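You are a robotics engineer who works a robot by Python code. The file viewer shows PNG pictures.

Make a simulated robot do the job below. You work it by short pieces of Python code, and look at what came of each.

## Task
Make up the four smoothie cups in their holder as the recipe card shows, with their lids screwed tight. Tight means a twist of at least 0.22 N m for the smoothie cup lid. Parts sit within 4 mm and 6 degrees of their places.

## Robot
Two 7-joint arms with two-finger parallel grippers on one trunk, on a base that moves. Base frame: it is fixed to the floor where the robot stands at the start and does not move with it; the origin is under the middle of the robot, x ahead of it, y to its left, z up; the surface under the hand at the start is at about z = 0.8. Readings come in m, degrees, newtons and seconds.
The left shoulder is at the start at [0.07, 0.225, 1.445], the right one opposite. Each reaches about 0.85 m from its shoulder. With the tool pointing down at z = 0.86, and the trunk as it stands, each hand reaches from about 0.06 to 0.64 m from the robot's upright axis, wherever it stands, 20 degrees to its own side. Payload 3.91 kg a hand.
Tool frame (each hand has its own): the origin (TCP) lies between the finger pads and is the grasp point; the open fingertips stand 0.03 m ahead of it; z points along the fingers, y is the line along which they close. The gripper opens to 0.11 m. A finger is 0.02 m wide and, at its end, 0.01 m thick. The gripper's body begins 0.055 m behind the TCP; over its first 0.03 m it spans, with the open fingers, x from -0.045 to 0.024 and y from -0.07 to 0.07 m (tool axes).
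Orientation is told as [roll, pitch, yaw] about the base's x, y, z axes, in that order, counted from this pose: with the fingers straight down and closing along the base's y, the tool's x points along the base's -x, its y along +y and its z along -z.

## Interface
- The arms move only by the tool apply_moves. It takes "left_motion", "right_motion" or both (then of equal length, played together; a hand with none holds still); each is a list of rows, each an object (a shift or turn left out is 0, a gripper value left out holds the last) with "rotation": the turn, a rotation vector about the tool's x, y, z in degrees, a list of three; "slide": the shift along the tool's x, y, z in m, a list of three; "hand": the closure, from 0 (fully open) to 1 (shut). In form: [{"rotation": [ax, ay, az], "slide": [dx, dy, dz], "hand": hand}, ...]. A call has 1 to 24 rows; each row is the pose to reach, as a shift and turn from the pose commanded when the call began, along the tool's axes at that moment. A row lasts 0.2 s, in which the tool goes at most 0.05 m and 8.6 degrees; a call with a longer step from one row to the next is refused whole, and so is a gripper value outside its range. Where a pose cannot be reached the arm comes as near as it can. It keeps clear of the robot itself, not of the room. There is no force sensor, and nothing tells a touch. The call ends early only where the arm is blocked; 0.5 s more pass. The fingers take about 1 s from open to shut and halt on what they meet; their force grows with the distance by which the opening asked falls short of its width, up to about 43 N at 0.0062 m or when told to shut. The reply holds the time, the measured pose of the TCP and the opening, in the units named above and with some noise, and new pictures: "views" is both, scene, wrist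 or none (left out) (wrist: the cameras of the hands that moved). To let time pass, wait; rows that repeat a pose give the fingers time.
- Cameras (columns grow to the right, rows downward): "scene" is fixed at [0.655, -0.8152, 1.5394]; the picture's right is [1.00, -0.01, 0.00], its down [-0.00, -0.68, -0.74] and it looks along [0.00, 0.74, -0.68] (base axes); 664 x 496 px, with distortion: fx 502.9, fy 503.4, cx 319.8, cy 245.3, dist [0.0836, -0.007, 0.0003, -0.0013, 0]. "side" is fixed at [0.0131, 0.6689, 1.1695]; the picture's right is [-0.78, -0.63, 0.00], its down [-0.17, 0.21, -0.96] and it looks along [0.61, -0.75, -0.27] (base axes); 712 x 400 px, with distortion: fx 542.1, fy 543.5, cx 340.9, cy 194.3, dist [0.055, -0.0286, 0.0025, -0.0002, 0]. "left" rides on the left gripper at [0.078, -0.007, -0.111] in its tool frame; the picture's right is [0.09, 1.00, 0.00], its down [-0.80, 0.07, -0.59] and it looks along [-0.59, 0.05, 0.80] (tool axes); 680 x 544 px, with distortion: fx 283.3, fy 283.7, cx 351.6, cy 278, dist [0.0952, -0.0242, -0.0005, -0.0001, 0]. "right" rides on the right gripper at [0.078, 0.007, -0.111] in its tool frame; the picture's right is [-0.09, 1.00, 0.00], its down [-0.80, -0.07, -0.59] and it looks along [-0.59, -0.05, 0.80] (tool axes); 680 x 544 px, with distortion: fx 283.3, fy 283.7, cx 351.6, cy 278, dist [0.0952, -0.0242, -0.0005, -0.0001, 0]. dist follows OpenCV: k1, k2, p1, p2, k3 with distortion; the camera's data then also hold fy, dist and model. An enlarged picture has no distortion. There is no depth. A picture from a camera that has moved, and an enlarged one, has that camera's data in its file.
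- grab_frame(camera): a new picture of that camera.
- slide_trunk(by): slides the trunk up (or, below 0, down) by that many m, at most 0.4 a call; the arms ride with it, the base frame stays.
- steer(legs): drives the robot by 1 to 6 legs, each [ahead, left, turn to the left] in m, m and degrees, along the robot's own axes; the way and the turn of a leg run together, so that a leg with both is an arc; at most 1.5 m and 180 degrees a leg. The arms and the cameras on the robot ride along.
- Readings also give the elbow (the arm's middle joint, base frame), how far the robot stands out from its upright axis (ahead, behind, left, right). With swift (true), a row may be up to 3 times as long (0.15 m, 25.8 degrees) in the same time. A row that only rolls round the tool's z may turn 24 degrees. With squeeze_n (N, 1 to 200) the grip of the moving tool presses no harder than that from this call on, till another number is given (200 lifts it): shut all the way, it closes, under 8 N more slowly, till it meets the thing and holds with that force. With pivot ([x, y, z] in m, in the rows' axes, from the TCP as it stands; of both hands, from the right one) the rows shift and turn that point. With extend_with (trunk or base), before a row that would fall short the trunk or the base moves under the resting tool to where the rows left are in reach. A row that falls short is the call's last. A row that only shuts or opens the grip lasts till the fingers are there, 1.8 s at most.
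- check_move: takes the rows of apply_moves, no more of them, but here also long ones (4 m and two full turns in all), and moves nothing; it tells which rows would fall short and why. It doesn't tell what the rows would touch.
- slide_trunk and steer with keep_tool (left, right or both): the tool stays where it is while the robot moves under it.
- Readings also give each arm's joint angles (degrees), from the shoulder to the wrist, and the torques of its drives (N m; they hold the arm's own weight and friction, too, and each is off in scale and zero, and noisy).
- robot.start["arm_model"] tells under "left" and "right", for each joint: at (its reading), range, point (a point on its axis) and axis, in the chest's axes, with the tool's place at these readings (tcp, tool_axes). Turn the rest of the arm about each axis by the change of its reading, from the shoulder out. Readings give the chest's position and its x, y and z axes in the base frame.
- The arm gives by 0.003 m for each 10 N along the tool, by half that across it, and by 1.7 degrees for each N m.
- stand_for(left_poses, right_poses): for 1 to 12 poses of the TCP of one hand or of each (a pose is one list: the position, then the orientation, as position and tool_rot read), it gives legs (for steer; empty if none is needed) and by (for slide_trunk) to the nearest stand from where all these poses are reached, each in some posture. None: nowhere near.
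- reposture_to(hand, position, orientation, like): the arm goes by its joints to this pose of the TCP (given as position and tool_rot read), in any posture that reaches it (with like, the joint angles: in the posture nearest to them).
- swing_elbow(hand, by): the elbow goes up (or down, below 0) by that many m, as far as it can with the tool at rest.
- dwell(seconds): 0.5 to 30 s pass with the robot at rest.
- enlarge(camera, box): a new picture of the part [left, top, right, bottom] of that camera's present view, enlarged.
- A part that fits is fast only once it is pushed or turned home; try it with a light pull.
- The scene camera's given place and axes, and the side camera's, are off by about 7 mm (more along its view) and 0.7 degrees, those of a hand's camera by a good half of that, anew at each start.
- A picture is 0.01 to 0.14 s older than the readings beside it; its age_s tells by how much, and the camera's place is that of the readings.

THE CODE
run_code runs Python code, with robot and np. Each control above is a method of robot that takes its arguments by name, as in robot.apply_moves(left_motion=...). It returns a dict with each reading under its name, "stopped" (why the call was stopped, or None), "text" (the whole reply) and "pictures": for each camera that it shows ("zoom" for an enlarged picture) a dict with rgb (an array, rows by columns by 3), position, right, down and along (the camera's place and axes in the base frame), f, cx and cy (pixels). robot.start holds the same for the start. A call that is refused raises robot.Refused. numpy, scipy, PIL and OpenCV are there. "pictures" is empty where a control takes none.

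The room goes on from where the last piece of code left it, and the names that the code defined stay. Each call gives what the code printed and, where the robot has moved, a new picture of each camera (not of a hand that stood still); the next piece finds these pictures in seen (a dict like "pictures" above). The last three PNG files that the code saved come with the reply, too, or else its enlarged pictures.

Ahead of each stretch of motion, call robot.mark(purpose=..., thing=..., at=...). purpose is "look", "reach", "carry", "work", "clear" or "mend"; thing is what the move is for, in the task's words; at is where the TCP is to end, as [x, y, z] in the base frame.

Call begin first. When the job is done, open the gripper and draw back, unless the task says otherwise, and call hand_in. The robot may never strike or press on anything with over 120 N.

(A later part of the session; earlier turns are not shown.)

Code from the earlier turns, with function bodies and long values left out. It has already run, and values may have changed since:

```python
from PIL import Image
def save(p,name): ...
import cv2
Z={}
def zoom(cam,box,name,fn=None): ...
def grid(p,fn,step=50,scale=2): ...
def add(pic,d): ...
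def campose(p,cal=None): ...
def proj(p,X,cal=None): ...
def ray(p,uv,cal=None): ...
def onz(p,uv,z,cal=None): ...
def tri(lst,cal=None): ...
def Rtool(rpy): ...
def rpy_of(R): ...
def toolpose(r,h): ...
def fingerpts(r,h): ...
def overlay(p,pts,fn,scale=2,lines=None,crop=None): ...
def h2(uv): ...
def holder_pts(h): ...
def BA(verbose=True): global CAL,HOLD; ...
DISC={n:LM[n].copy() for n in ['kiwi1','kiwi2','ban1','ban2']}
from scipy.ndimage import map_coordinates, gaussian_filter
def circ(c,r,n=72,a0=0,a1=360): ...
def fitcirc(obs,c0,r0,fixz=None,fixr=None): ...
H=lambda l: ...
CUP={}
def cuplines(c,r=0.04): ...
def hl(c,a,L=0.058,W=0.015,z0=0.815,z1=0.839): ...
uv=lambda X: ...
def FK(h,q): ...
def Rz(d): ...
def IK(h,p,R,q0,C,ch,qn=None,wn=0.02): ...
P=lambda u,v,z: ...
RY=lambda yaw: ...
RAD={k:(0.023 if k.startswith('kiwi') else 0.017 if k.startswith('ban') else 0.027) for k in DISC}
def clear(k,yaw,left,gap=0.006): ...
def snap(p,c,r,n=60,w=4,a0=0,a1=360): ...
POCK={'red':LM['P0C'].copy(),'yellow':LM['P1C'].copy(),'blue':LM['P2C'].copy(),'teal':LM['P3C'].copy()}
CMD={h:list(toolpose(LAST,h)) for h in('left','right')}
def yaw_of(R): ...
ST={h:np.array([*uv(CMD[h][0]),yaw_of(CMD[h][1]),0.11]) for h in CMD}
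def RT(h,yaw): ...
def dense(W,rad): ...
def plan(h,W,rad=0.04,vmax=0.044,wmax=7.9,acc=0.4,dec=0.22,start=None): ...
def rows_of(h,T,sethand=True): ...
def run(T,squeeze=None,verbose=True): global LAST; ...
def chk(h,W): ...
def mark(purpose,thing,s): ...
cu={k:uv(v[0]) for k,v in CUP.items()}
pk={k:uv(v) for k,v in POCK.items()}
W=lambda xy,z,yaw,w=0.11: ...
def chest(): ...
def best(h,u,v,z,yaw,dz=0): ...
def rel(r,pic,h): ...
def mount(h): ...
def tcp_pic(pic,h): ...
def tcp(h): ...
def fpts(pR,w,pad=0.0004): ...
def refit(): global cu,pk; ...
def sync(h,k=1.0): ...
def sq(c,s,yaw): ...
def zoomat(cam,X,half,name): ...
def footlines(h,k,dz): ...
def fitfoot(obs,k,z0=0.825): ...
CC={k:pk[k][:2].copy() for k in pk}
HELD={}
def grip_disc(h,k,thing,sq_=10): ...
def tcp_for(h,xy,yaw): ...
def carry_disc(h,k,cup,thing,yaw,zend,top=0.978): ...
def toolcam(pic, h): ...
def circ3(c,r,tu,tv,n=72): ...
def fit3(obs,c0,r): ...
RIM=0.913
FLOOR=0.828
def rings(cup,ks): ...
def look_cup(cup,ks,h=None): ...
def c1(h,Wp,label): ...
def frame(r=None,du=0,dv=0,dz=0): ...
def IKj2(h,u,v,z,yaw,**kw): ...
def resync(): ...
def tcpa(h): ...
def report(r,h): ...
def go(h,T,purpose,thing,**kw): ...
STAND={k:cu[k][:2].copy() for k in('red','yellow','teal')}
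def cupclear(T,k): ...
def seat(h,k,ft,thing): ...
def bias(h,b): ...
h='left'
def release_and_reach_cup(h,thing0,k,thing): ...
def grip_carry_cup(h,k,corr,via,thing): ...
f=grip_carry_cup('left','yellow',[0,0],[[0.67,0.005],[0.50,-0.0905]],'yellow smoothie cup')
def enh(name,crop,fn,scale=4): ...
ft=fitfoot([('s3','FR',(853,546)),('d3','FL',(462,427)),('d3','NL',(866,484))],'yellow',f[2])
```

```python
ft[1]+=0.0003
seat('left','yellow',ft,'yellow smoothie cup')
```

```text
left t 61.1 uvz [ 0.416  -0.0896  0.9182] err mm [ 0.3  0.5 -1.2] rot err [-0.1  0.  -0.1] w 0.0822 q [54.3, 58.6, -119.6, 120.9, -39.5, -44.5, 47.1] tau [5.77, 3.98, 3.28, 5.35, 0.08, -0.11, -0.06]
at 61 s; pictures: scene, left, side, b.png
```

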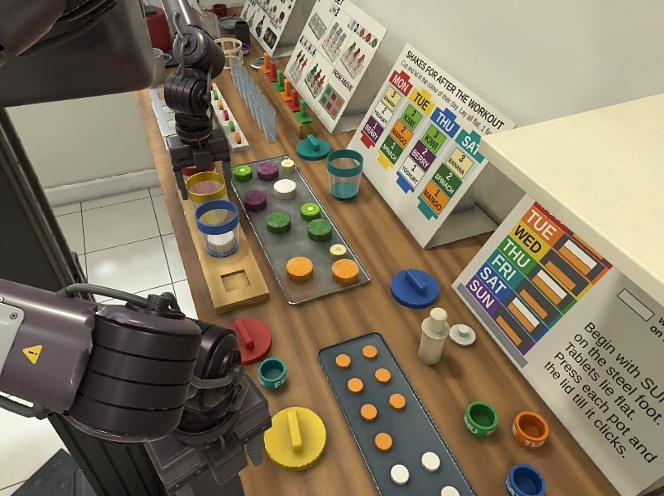

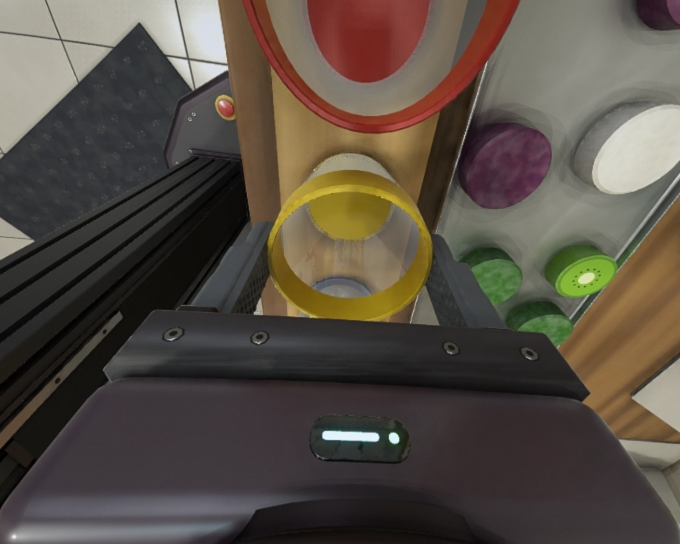

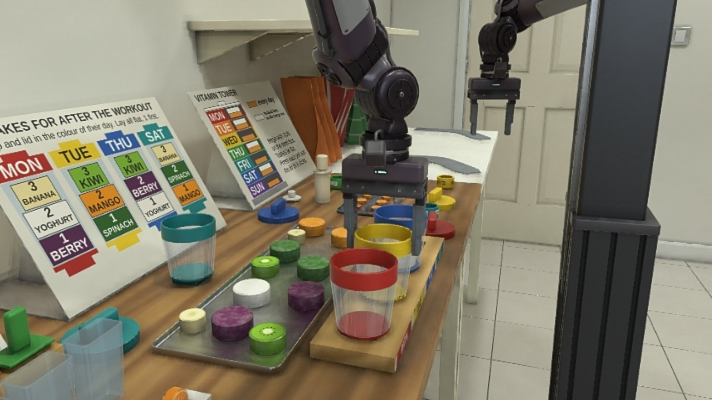

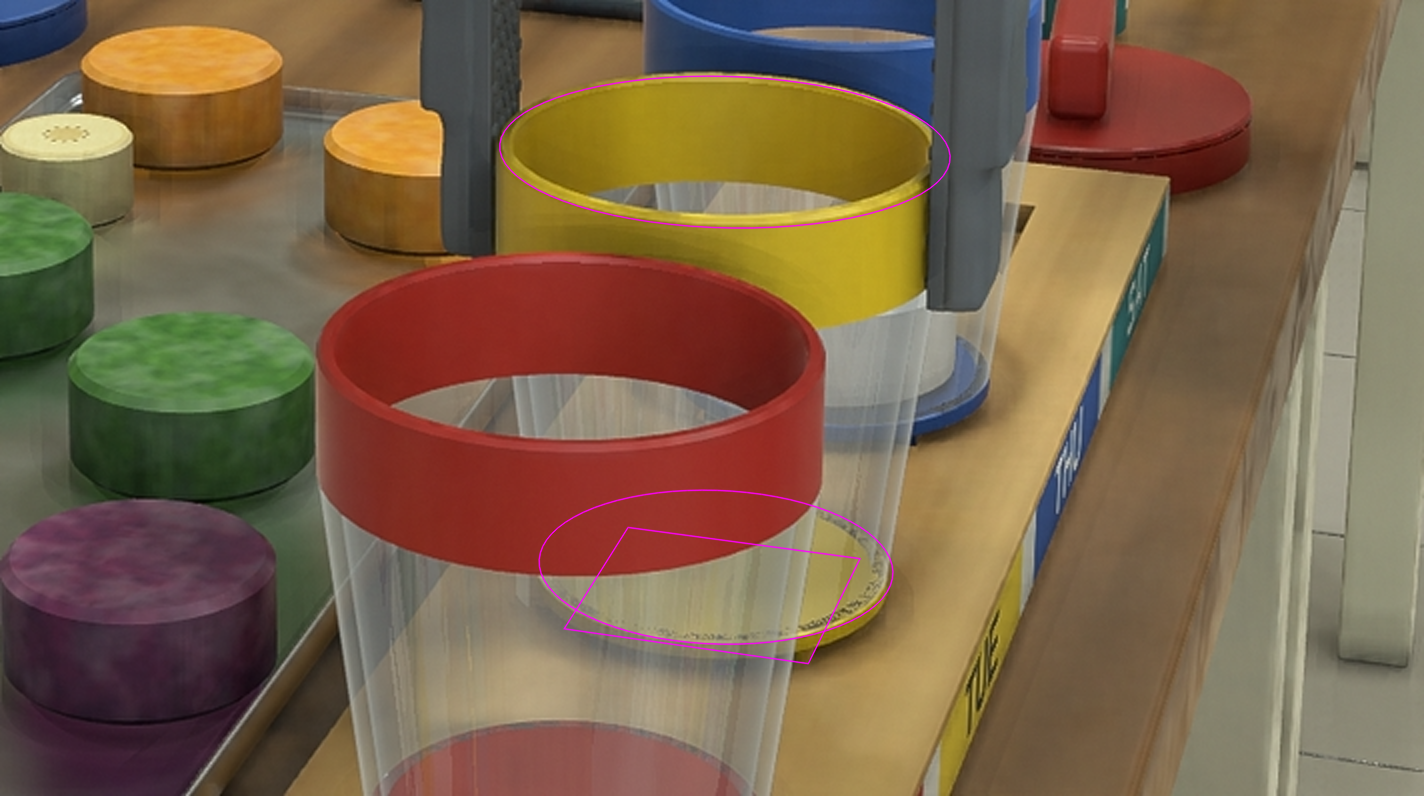

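```python
bias('left',[0.0006,0,-0.0004])
release_and_reach_cup('left','yellow smoothie cup','teal','teal smoothie cup')
```

```text
13
left t 65.8 uvz [ 0.734  -0.0914  0.9071] err mm [-0.5  0.8  1.1] rot err [-0.  -0.1  0.2] w 0.11 q [67.2, 29.3, -106.5, 64.1, -56.2, -7.4, 36.4] tau [16.47, 1.84, 6.37, 1.38, 0.11, -0.18, 0.07] 
cup - tcp [ 0.5085 -0.7641 -8.1687]
at 66 s; pictures: scene, left, side, a.png
```

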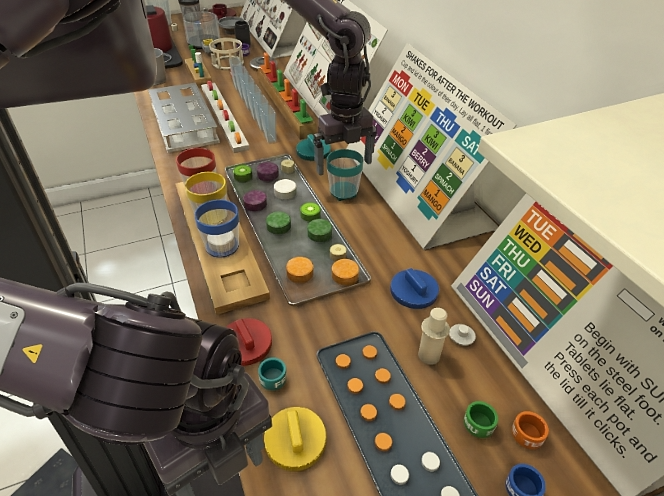

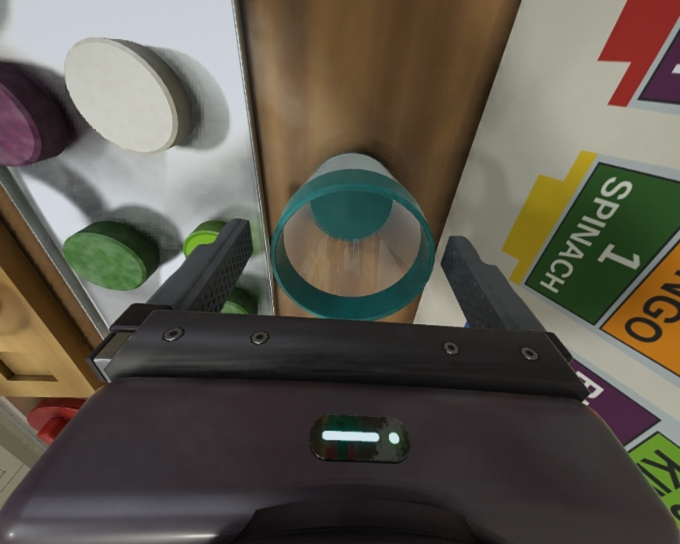

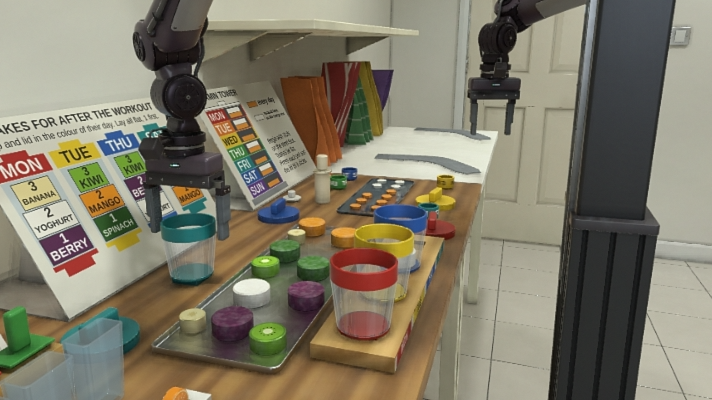

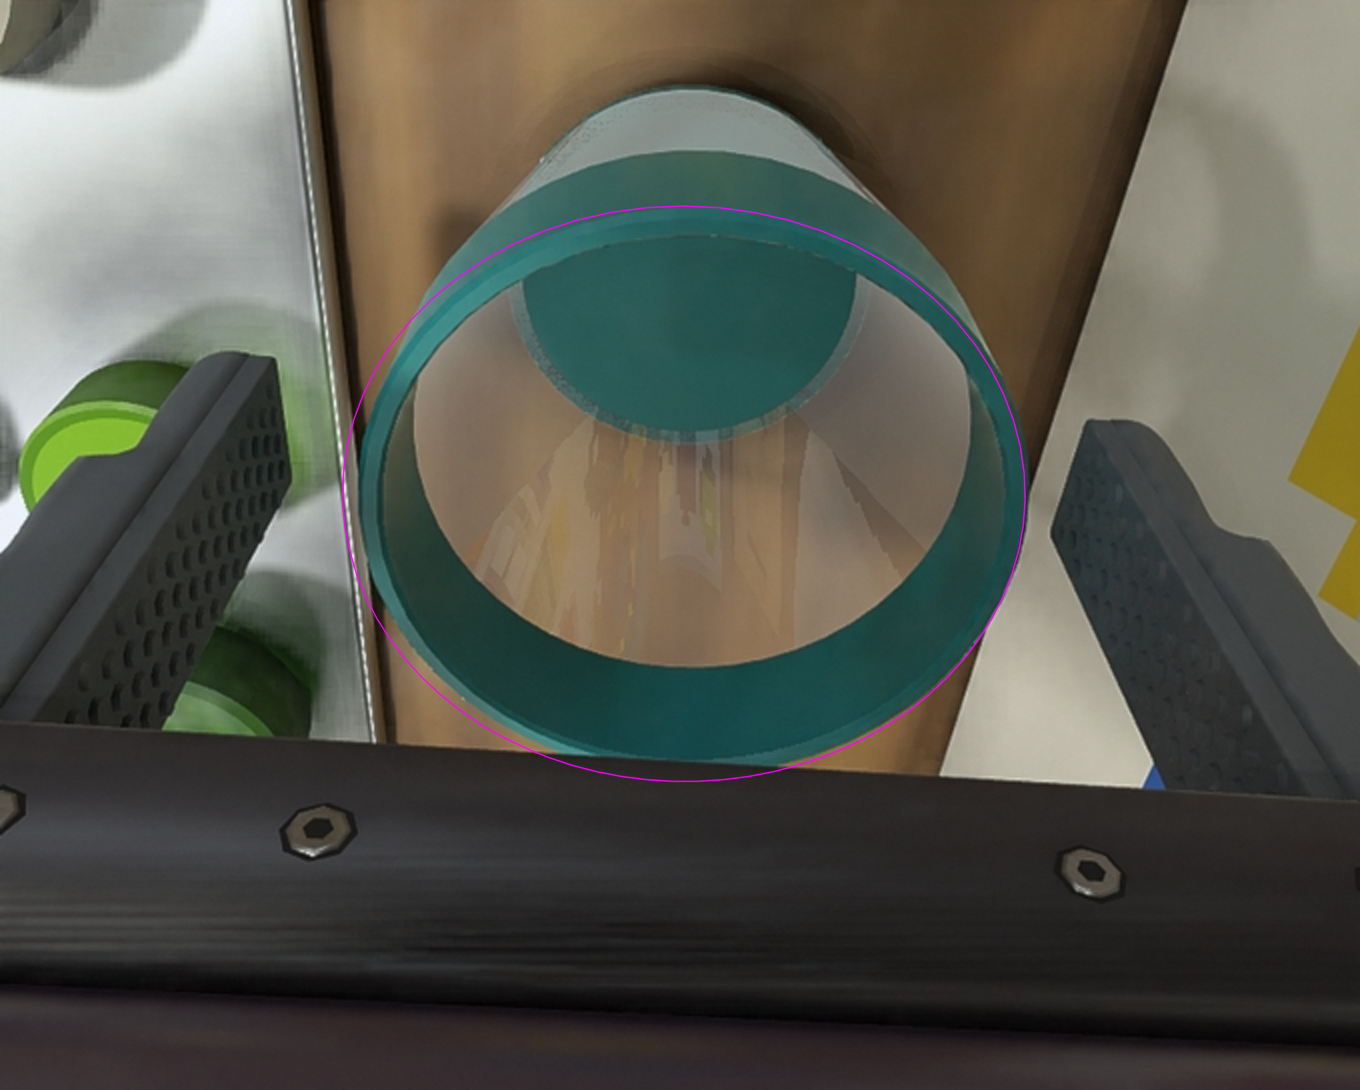

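```python
f=grip_carry_cup('left','teal',[0.0,0],[[0.49,-0.298]],'teal smoothie cup')
```

```text
left t 68.5 uvz [ 0.734  -0.0913  0.9069] err mm [-0.5  0.9  0.9] rot err [ 0.  -0.2  0.1] w 0.0821 q [67.1, 29.3, -106.5, 64.1, -56.2, -7.5, 36.2] tau [16.73, 1.92, 6.51, 0.92, -0.07, -0.11, 0.02] 
14 {'red': 202, 'yellow': 122, 'blue': 19}
left t 71.7 uvz [ 0.4155 -0.2979  0.9313] err mm [-1.1  0.2  0.3] rot err [-0.  -0.1  0.1] w 0.0821 q [56.2, 9.7, -115.2, 104.6, -68.9, -40.7, 95.7] tau [9.51, -1.95, 6.29, 5.17, 0.08, -0.08, -0.02] 
[ 0.4157 -0.2979  0.8263]
at 72 s; pictures: scene, left, side, a.png, b.png
```

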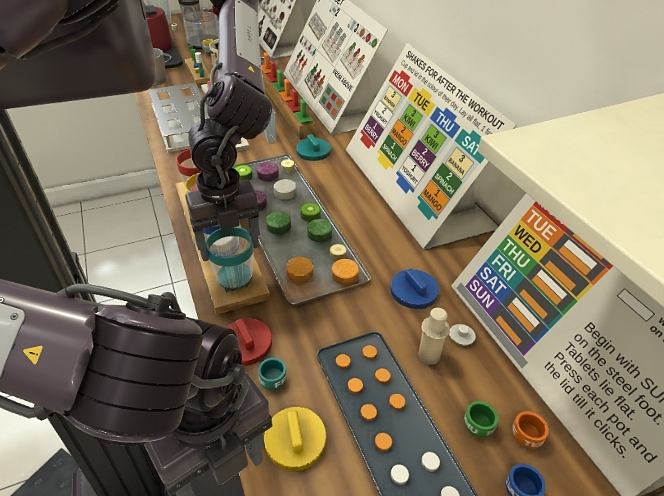

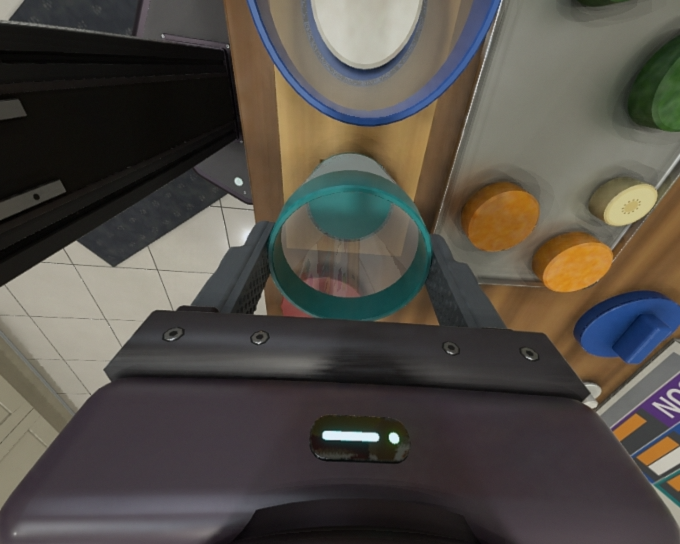

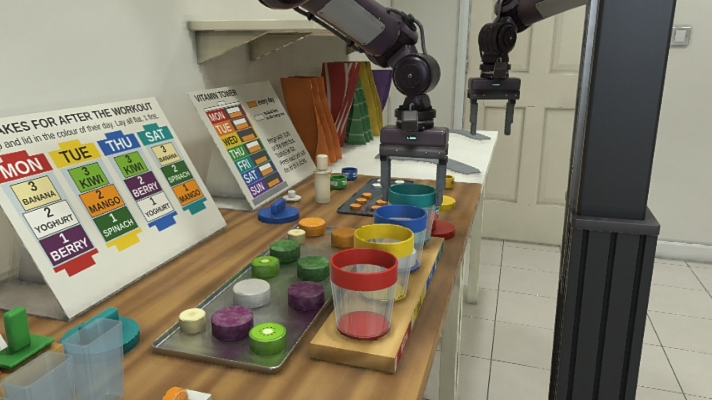

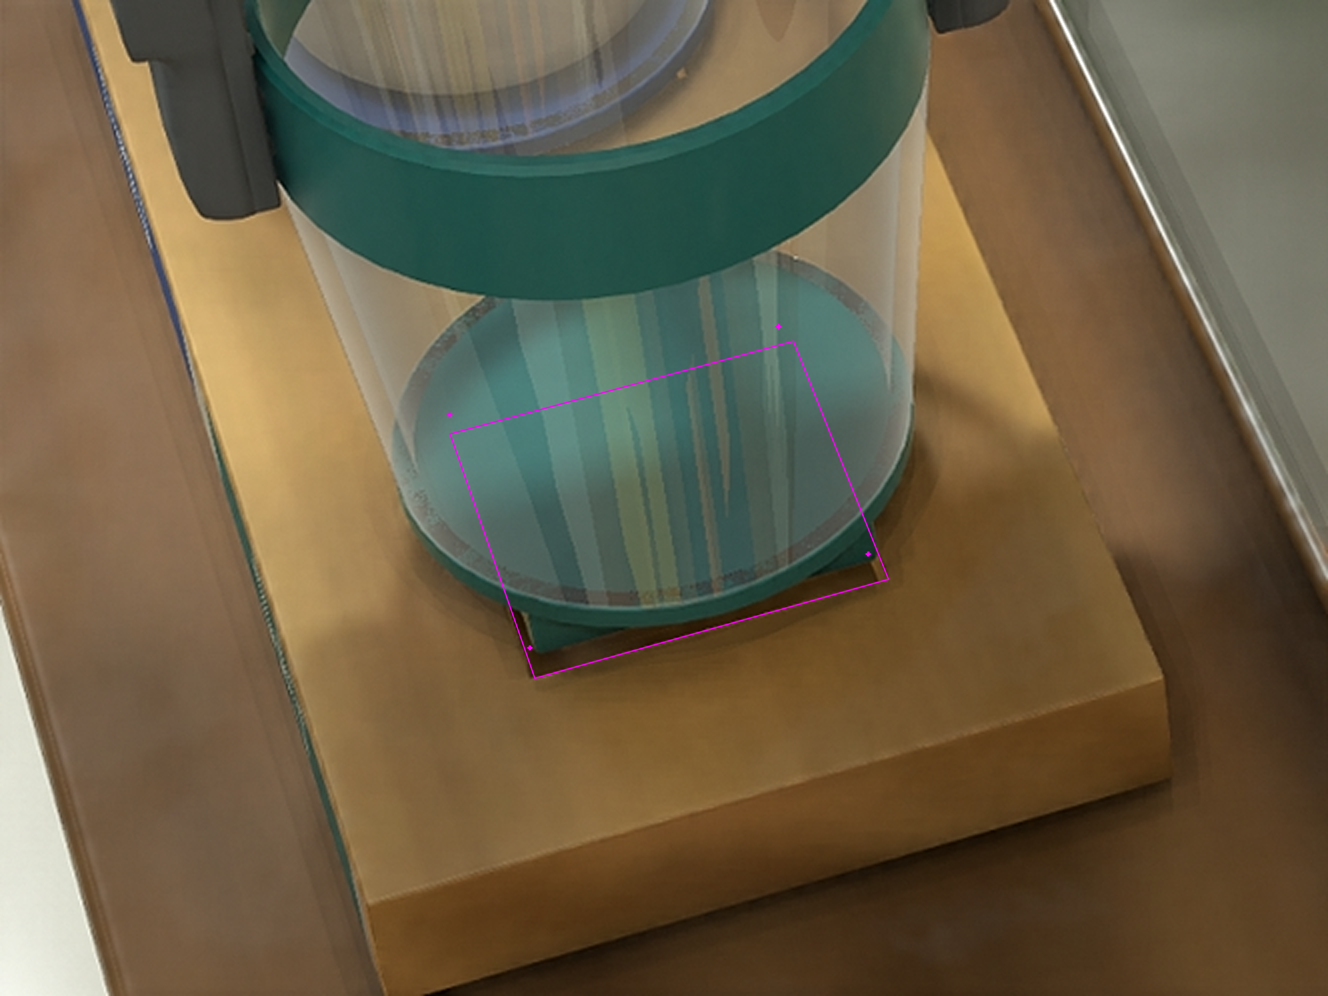

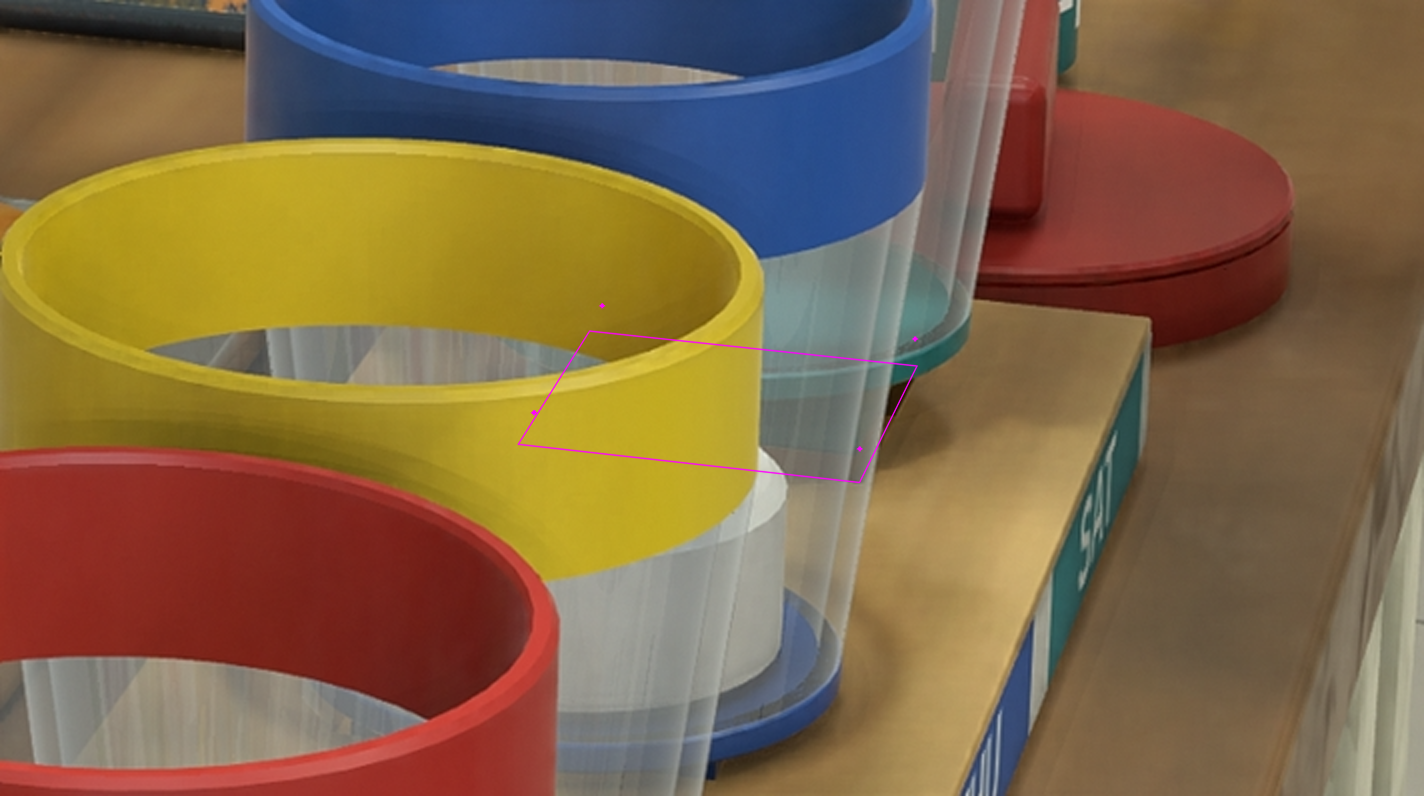

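```python
enh('d3',(766,370,940,500),'b.png',scale=8)
ft=fitfoot([('s3','NR',(537,653)),('s3','FR',(877,557))],'teal',f[2])
```

```text
foot [ 0.4164 -0.2991  0.8264  0.3152  0.0451] offset to pocket mm [-0.1537 -1.1265  4.5521] res [ 0.3 -0.1 -0.3  0.1  0.4  0.1]
at 72 s; pictures: b.png
```

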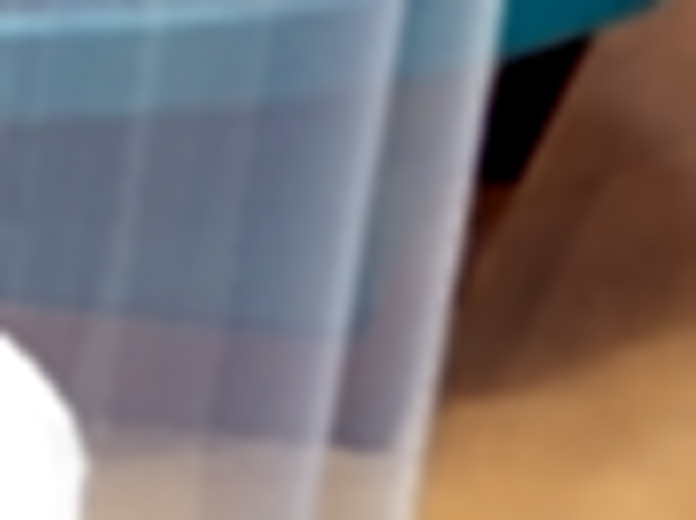

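```python
ft=fitfoot([('s3','NR',(537,653)),('s3','FR',(877,557)),('d3','NL',(855,455))],'teal',f[2])
seat('left','teal',ft,'teal smoothie cup')
overlay(zoomat('scene',POCK['teal']+[0,0,0.04],55,'s4'),None,'a.png',lines=[sq(POCK['teal'],0.0472,0.1),circ(P(*pk['teal'][:2],RIM),0.042),circ(P(*pk['teal'][:2],FLOOR),0.034)])
```

```text
foot [ 0.4165 -0.2981  0.8253  0.3415  0.0452] offset to pocket mm [-0.0265 -0.0447  3.4516] res [ 0.3 -0.1 -0.4  0.1 -0.  -0.3  0.5 -1. ]
left t 73.0 uvz [ 0.4153 -0.2969  0.9196] err mm [-1.3  1.  -0.4] rot err [-0.2 -0.2 -0.2] w 0.0821 q [55.4, 10.0, -116.1, 103.1, -66.5, -41.1, 92.7] tau [9.34, -2.12, 5.46, 4.9, 0.16, -0.05, -0.03]
at 73 s; pictures: scene, left, side, b.png, a.png
```

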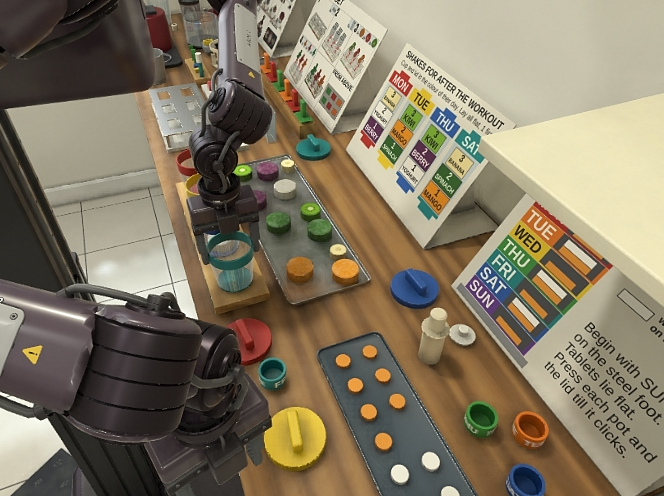

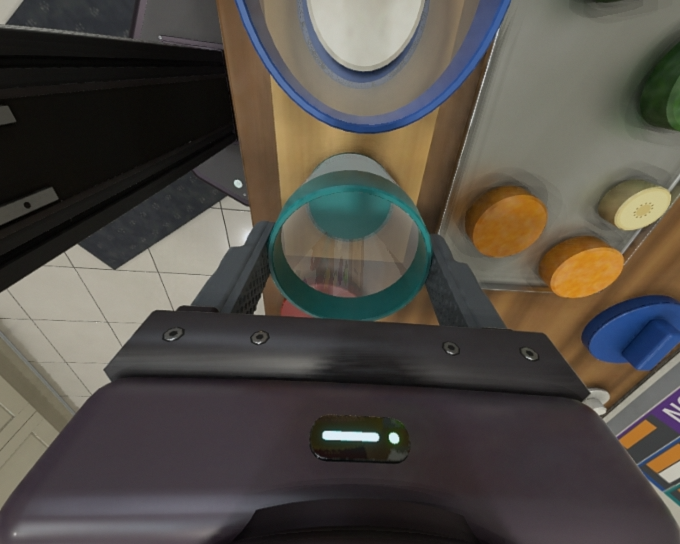

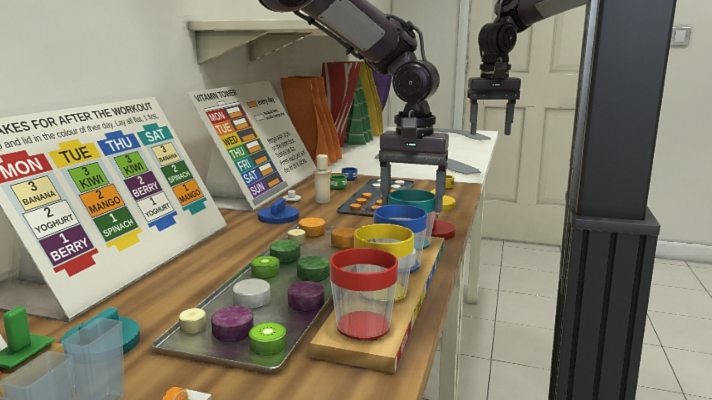

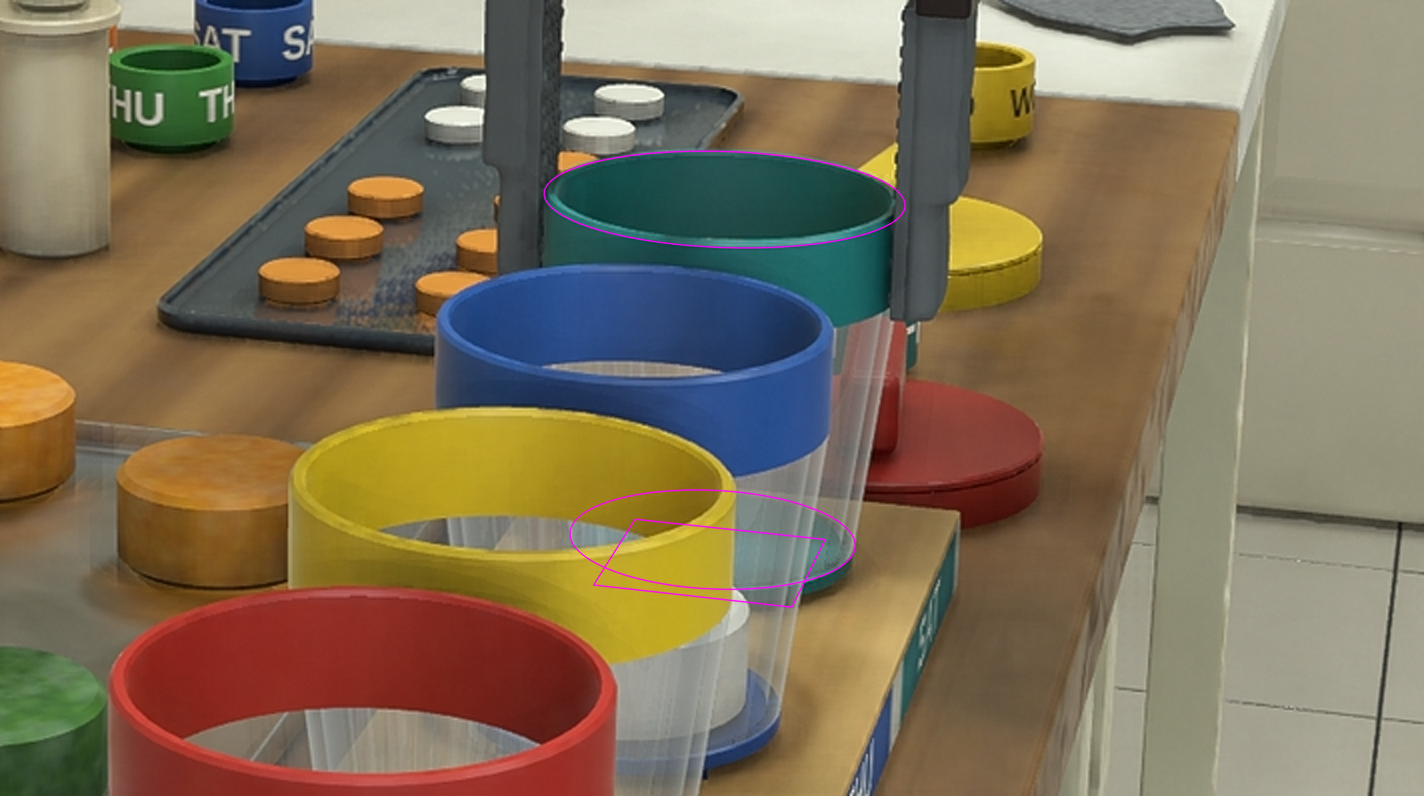

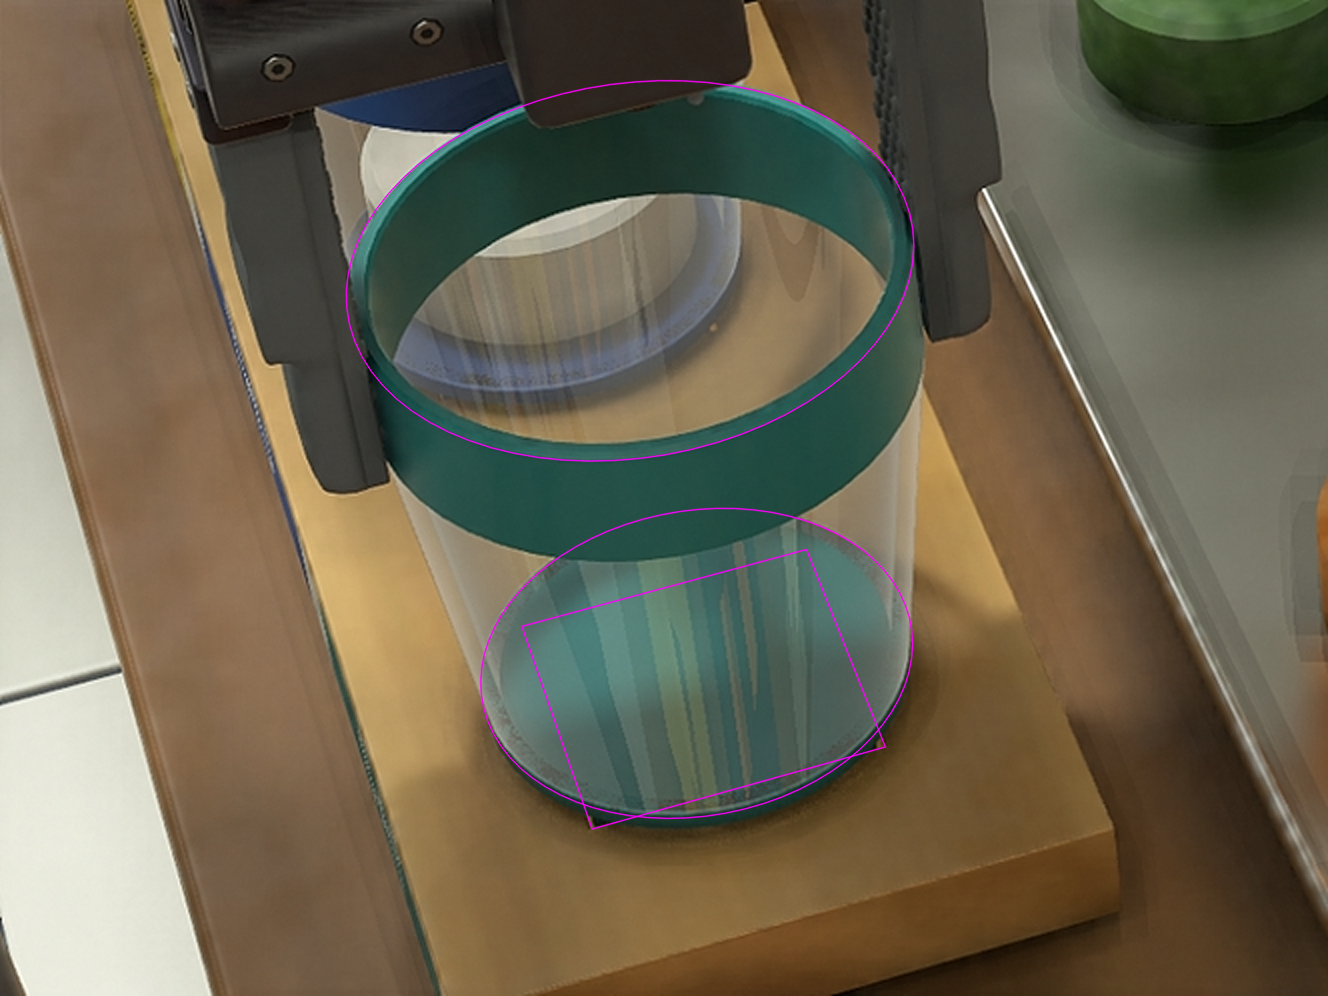

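```python
import time
HT={k:(0.024 if RAD[k]>0.025 else 0.020) for k in DISC}
NAME={'kiw':'kiwi slice','ban':'banana slice','ber':'berry disc','yog':'yoghurt disc','spi':'spinach disc','man':'mango disc'}
TRAY=[k for k in DISC if k!='yogB']; FILL={'red':[],'yellow':[],'blue':['yogB'],'teal':[]}
def hough(p,c0,r,rng=0.008,a0=0,a1=360,zs=(0,),ret=False):
    g=gaussian_filter(np.asarray(p['rgb']).astype(float),(1.0,1.0,0)); gy,gx=np.gradient(g,axis=(0,1)); n=90
    def score(c):
        C=proj(p,circ(c,r,n,a0,a1)); t=np.gradient(C,axis=0); nn=np.stack([t[:,1],-t[:,0]],1); nn/=np.linalg.norm(nn,axis=1)[:,None]
        d=np.stack([map_coordinates(gx[...,k],[C[:,1],C[:,0]],order=1)*nn[:,0]+map_coordinates(gy[...,k],[C[:,1],C[:,0]],order=1)*nn[:,1] for k in range(3)],1)
        return np.mean(np.sqrt(np.minimum(np.linalg.norm(d,axis=1),15)))
    c=np.array(c0,float)
    for rg,st in[(rng,0.0005),(0.0006,0.00015)]:
        a=np.arange(-rg,rg+1e-9,st); cand=[c+[x,y,z] for x in a for y in a for z in(zs if rg==rng else(0,))]; sc_=[score(k) for k in cand]; c=cand[int(np.argmax(sc_))]
    return (c,max(sc_)) if ret else c
def draw(p,lines,col=(255,0,255)):
    im=np.ascontiguousarray(np.asarray(p['rgb']).astype('uint8')).copy()
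    for L in lines:
        c=proj(p,np.array(L))*16
        for i in range(0,len(c)-1,2): cv2.line(im,tuple(np.round(c[i]).astype(int)),tuple(np.round(c[i+1]).astype(int)),col,1,cv2.LINE_AA,4)
    return im
def montage(ims,fn='a.png'):
    Hh=max(i.shape[0] for i in ims); Image.fromarray(np.hstack([np.pad(i,((0,Hh-i.shape[0]),(0,0),(0,0))) for i in ims])).save(fn)
def rimfit(h,pic,cup):
    p,R=tcpa(h); q=toolcam(pic,h); F=np.diag([1.,-1,-1]); c0=F@(R.T@(P(*CC[cup],RIM-0.0005)-p))
    c=hough(q,c0,0.0417,rng=0.003); return q,c,R@(F@c)
def bodyclear(T):
    m=1
    for s in T:
        if s[2]+0.055<RIM+0.005:
            a=np.radians(s[3]); ex=-np.array([np.cos(a),np.sin(a)]); ey=np.array([-np.sin(a),np.cos(a)])
            for c in CC.values():
                d=c-s[:2]; x=d@ex; y=d@ey; m=min(m,np.hypot(max(x-0.024,-0.045-x,0),max(abs(y)-0.07,0))-0.042)
    return round(m*1000)
def reach_disc(h,k,yaw,top=0.962):
    s=ST[h].copy(); d=uv(DISC[k]); w=2*RAD[k]+0.014; zg=d[2]+0.03-0.0085
    print(k,'finger clearance mm',round(clear(k,yaw,TRAY,0.007)*1000))
    f=np.clip(0.085/(d[0]-s[0]),0.2,0.8); m=s[:2]+f*(d[:2]-s[:2]); ym=s[3]+(yaw-s[3])*max(f,0.6)
    pts=([W(s,top+0.004,s[3],s[4])] if s[2]<0.94 else [])+[W(m,top,ym,w),W(d,0.905,yaw,w),W(d,zg,yaw,w)]
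    if s[2]>=0.94: pts=[W(s[:2]+0.1*(m-s[:2]),top-0.003,s[3],s[4])]+pts
    T=plan(h,pts,rad=[0.022,0.04,0.03]); T[:,4]=np.where((T[:,2]<0.95)&(T[:,0]<0.43),s[4],w); print(len(T),'rows; body clearance',bodyclear(T)); assert bodyclear(T)>8
    go(h,T,'reach',NAME[k[:3]])
def grip_disc(h,k):
    s=ST[h].copy(); s[4]=0
    r=run({h:[s]},squeeze=10,verbose=False); assert abs(r[h+'_grip_width']-2*RAD[k])<0.004, r[h+'_grip_width']
    p,R=tcpa(h); o=R.T@(DISC[k]-p); o[1]=0; F=np.diag([1.,-1,-1])
    q=toolcam(zoomat(h,DISC[k],120,'g'),h); c=hough(q,F@o-[0,0,0.0015],RAD[k]-0.0002,rng=0.003)
    print('w',r[h+'_grip_width'],'disc top in tool by pose',np.round(o*1000,1),'by picture',np.round((F@c)[:2]*1000,1)); o[0]=(o[0]+c[0])/2; HELD[h]=(k,o); TRAY.remove(k)
    return draw(q,[circ(c,RAD[k])])
def carry_disc(h,k,cup,yaw,top=0.978):
    s=ST[h].copy(); e=tcp_for(h,CC[cup],yaw); dist=np.linalg.norm(e-s[:2]); dirn=(e-s[:2])/dist
    small=RAD[k]<0.025; zend=(FLOOR+0.048+HT[k]+0.0025+HELD[h][1][2]) if small else RIM+0.032
    f=np.clip((s[0]-(0.416+0.042+RAD[k]+0.03))/(s[0]-e[0]),0.05,0.7); m=s[:2]+dirn*dist*f; ym=s[3]+(yaw-s[3])*max(f,0.45)
    T=plan(h,[W(s,0.885,s[3],0),W(m,top,ym,0),W(e,top,yaw,0),W(e,zend,yaw,0)],rad=[0.025,0.03,0.02]); assert bodyclear(T)>8
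    go(h,T,'carry',NAME[k[:3]])
    pic=zoomat(h,P(*CC[cup],RIM),150,'rh'); q,c,dv=rimfit(h,pic,cup); p,R=tcpa(h); corr=uv(dv-R@HELD[h][1])[:2]
    print('cup - disc by picture',np.round(corr*1000,1),'by pose',np.round((CC[cup]-uv(p+R@HELD[h][1])[:2])*1000,1),'tips above rim',round((p[2]-0.03-RIM)*1000,1))
    return corr,draw(q,[circ(c,0.0417)])
def release_disc(h,k,cup,corr):
    s=ST[h].copy(); rows=[]
    if np.linalg.norm(corr)>0.0013: s[:2]+=corr; run({h:[s]},verbose=False)
    s[4]=2*RAD[k]+(0.008 if RAD[k]>0.025 else 0.004 if RAD[k]>0.02 else 0.008); run({h:[s]},verbose=False); FILL[cup].append(k); time.sleep(0.5)
    return measure(h,cup)
def measure(h,cup):
    k=FILL[cup][-1]; zt=FLOOR+sum(HT[j] for j in FILL[cup])
    for _ in range(2): pic=zoomat(h,P(*CC[cup],0.885),125,'rh')
    q,c,dv=rimfit(h,pic,cup); p,R=tcpa(h); F=np.diag([1.,-1,-1])
    axis=c+F@(R.T@np.array([0,0,zt-0.0012-RIM]))
    cd,sc_=hough(q,axis,RAD[k]-0.0003,rng=0.009,a0=60,a1=300,ret=True); off=uv(R@(F@(cd-axis)))[:2]
    print(cup,k,'offset from cup axis mm',np.round(off*1000,1),'=',round(np.linalg.norm(off)*1000,1),'score',round(sc_,2))
    L=rings(cup,FILL[cup])
    ims=[draw(q,[circ(c,0.0417),circ(cd,RAD[k])]),draw(zoomat('scene',P(*CC[cup],0.87),50,'scp'),L),draw(zoomat('side',P(*CC[cup],0.868),{'red':85,'yellow':75,'blue':65,'teal':58}[cup],'dc'),L)[:,130:590]]
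    montage(ims); return off
def rings(cup,ks):
    L=[circ(P(*CC[cup],RIM),0.042)]; z=FLOOR
    for k in ks:
        z+=HT[k]; L.append(circ(P(*CC[cup],z-0.0018),RAD[k]))
    return L
CC['red']=pk['red'][:2]+[0.0005,0]; CC['yellow']=pk['yellow'][:2]+[0.0004,0]; CC['teal']=pk['teal'][:2].copy()
h='left'; bias(h,[-0.0004,0.0005,0]); s=ST[h].copy(); mark('clear','teal smoothie cup',W(s,0.965,s[3])); run({h:[W(s,s[2],s[3],0.098)]},verbose=False)
reach_disc(h,'manB',-80); i1=grip_disc(h,'manB'); corr,i2=carry_disc(h,'manB','teal',-80); montage([i1,i2])
```

```text
manB finger clearance mm 25
11 rows; body clearance 100
left t 77.2 uvz [ 0.626  -0.3498  0.8478] err mm [-0.1 -0.5 -1.3] rot err [-0.2  0.  -0.1] w 0.0681 q [55.5, -5.7, -109.7, 49.4, -55.9, -17.1, 66.3] tau [14.98, -3.8, 5.36, 2.28, 0.05, -0.17, 0.1] 
w 0.0525 disc top in tool by pose [ 0.9  0.  21.3] by picture [ 0.5 -0.1]
left t 81.1 uvz [ 0.4166 -0.2969  0.9452] err mm [-0.   1.8  0.2] rot err [-0.4 -0.1  0.2] w 0.0525 q [60.8, 8.2, -117.5, 107.7, -68.7, -37.7, 110.3] tau [10.4, -1.6, 6.29, 4.85, 0.15, -0.03, -0.02] 
cup - disc by picture [-0.9 -0.6] by pose [-0.  -1.7] tips above rim 2.2
at 81 s; pictures: scene, left, side, a.png
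```

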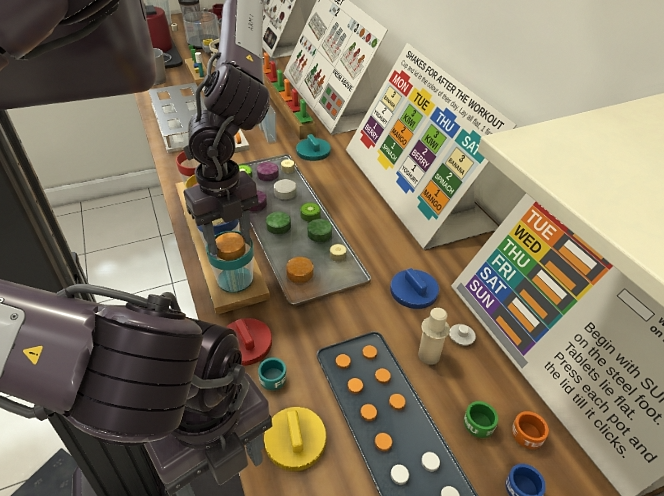

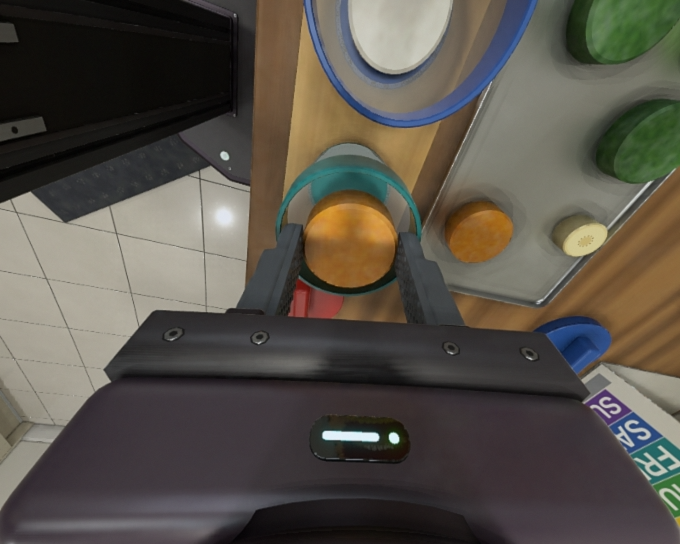

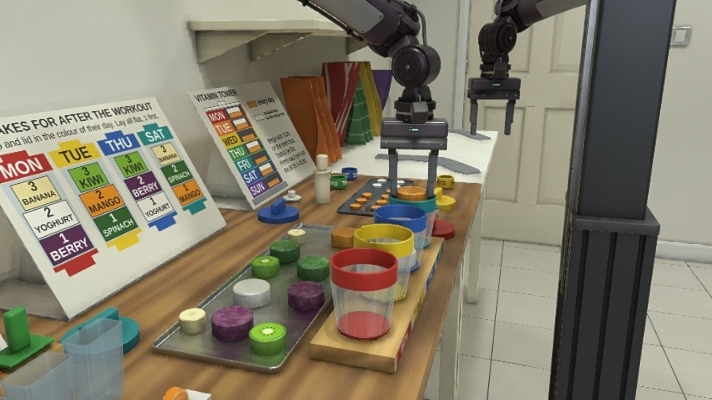

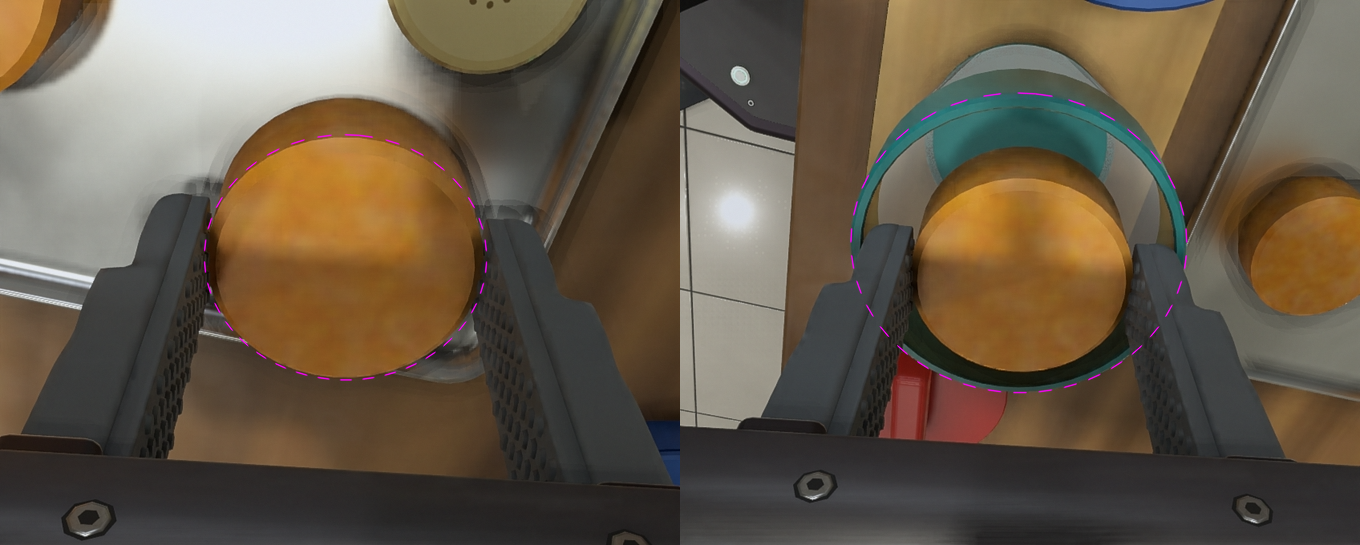

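```python
off=release_disc('left','manB','teal',corr)
```

```text
teal manB offset from cup axis mm [0.9 0. ] = 0.9 score 3.74
at 82 s; pictures: scene, left, side, a.png
```

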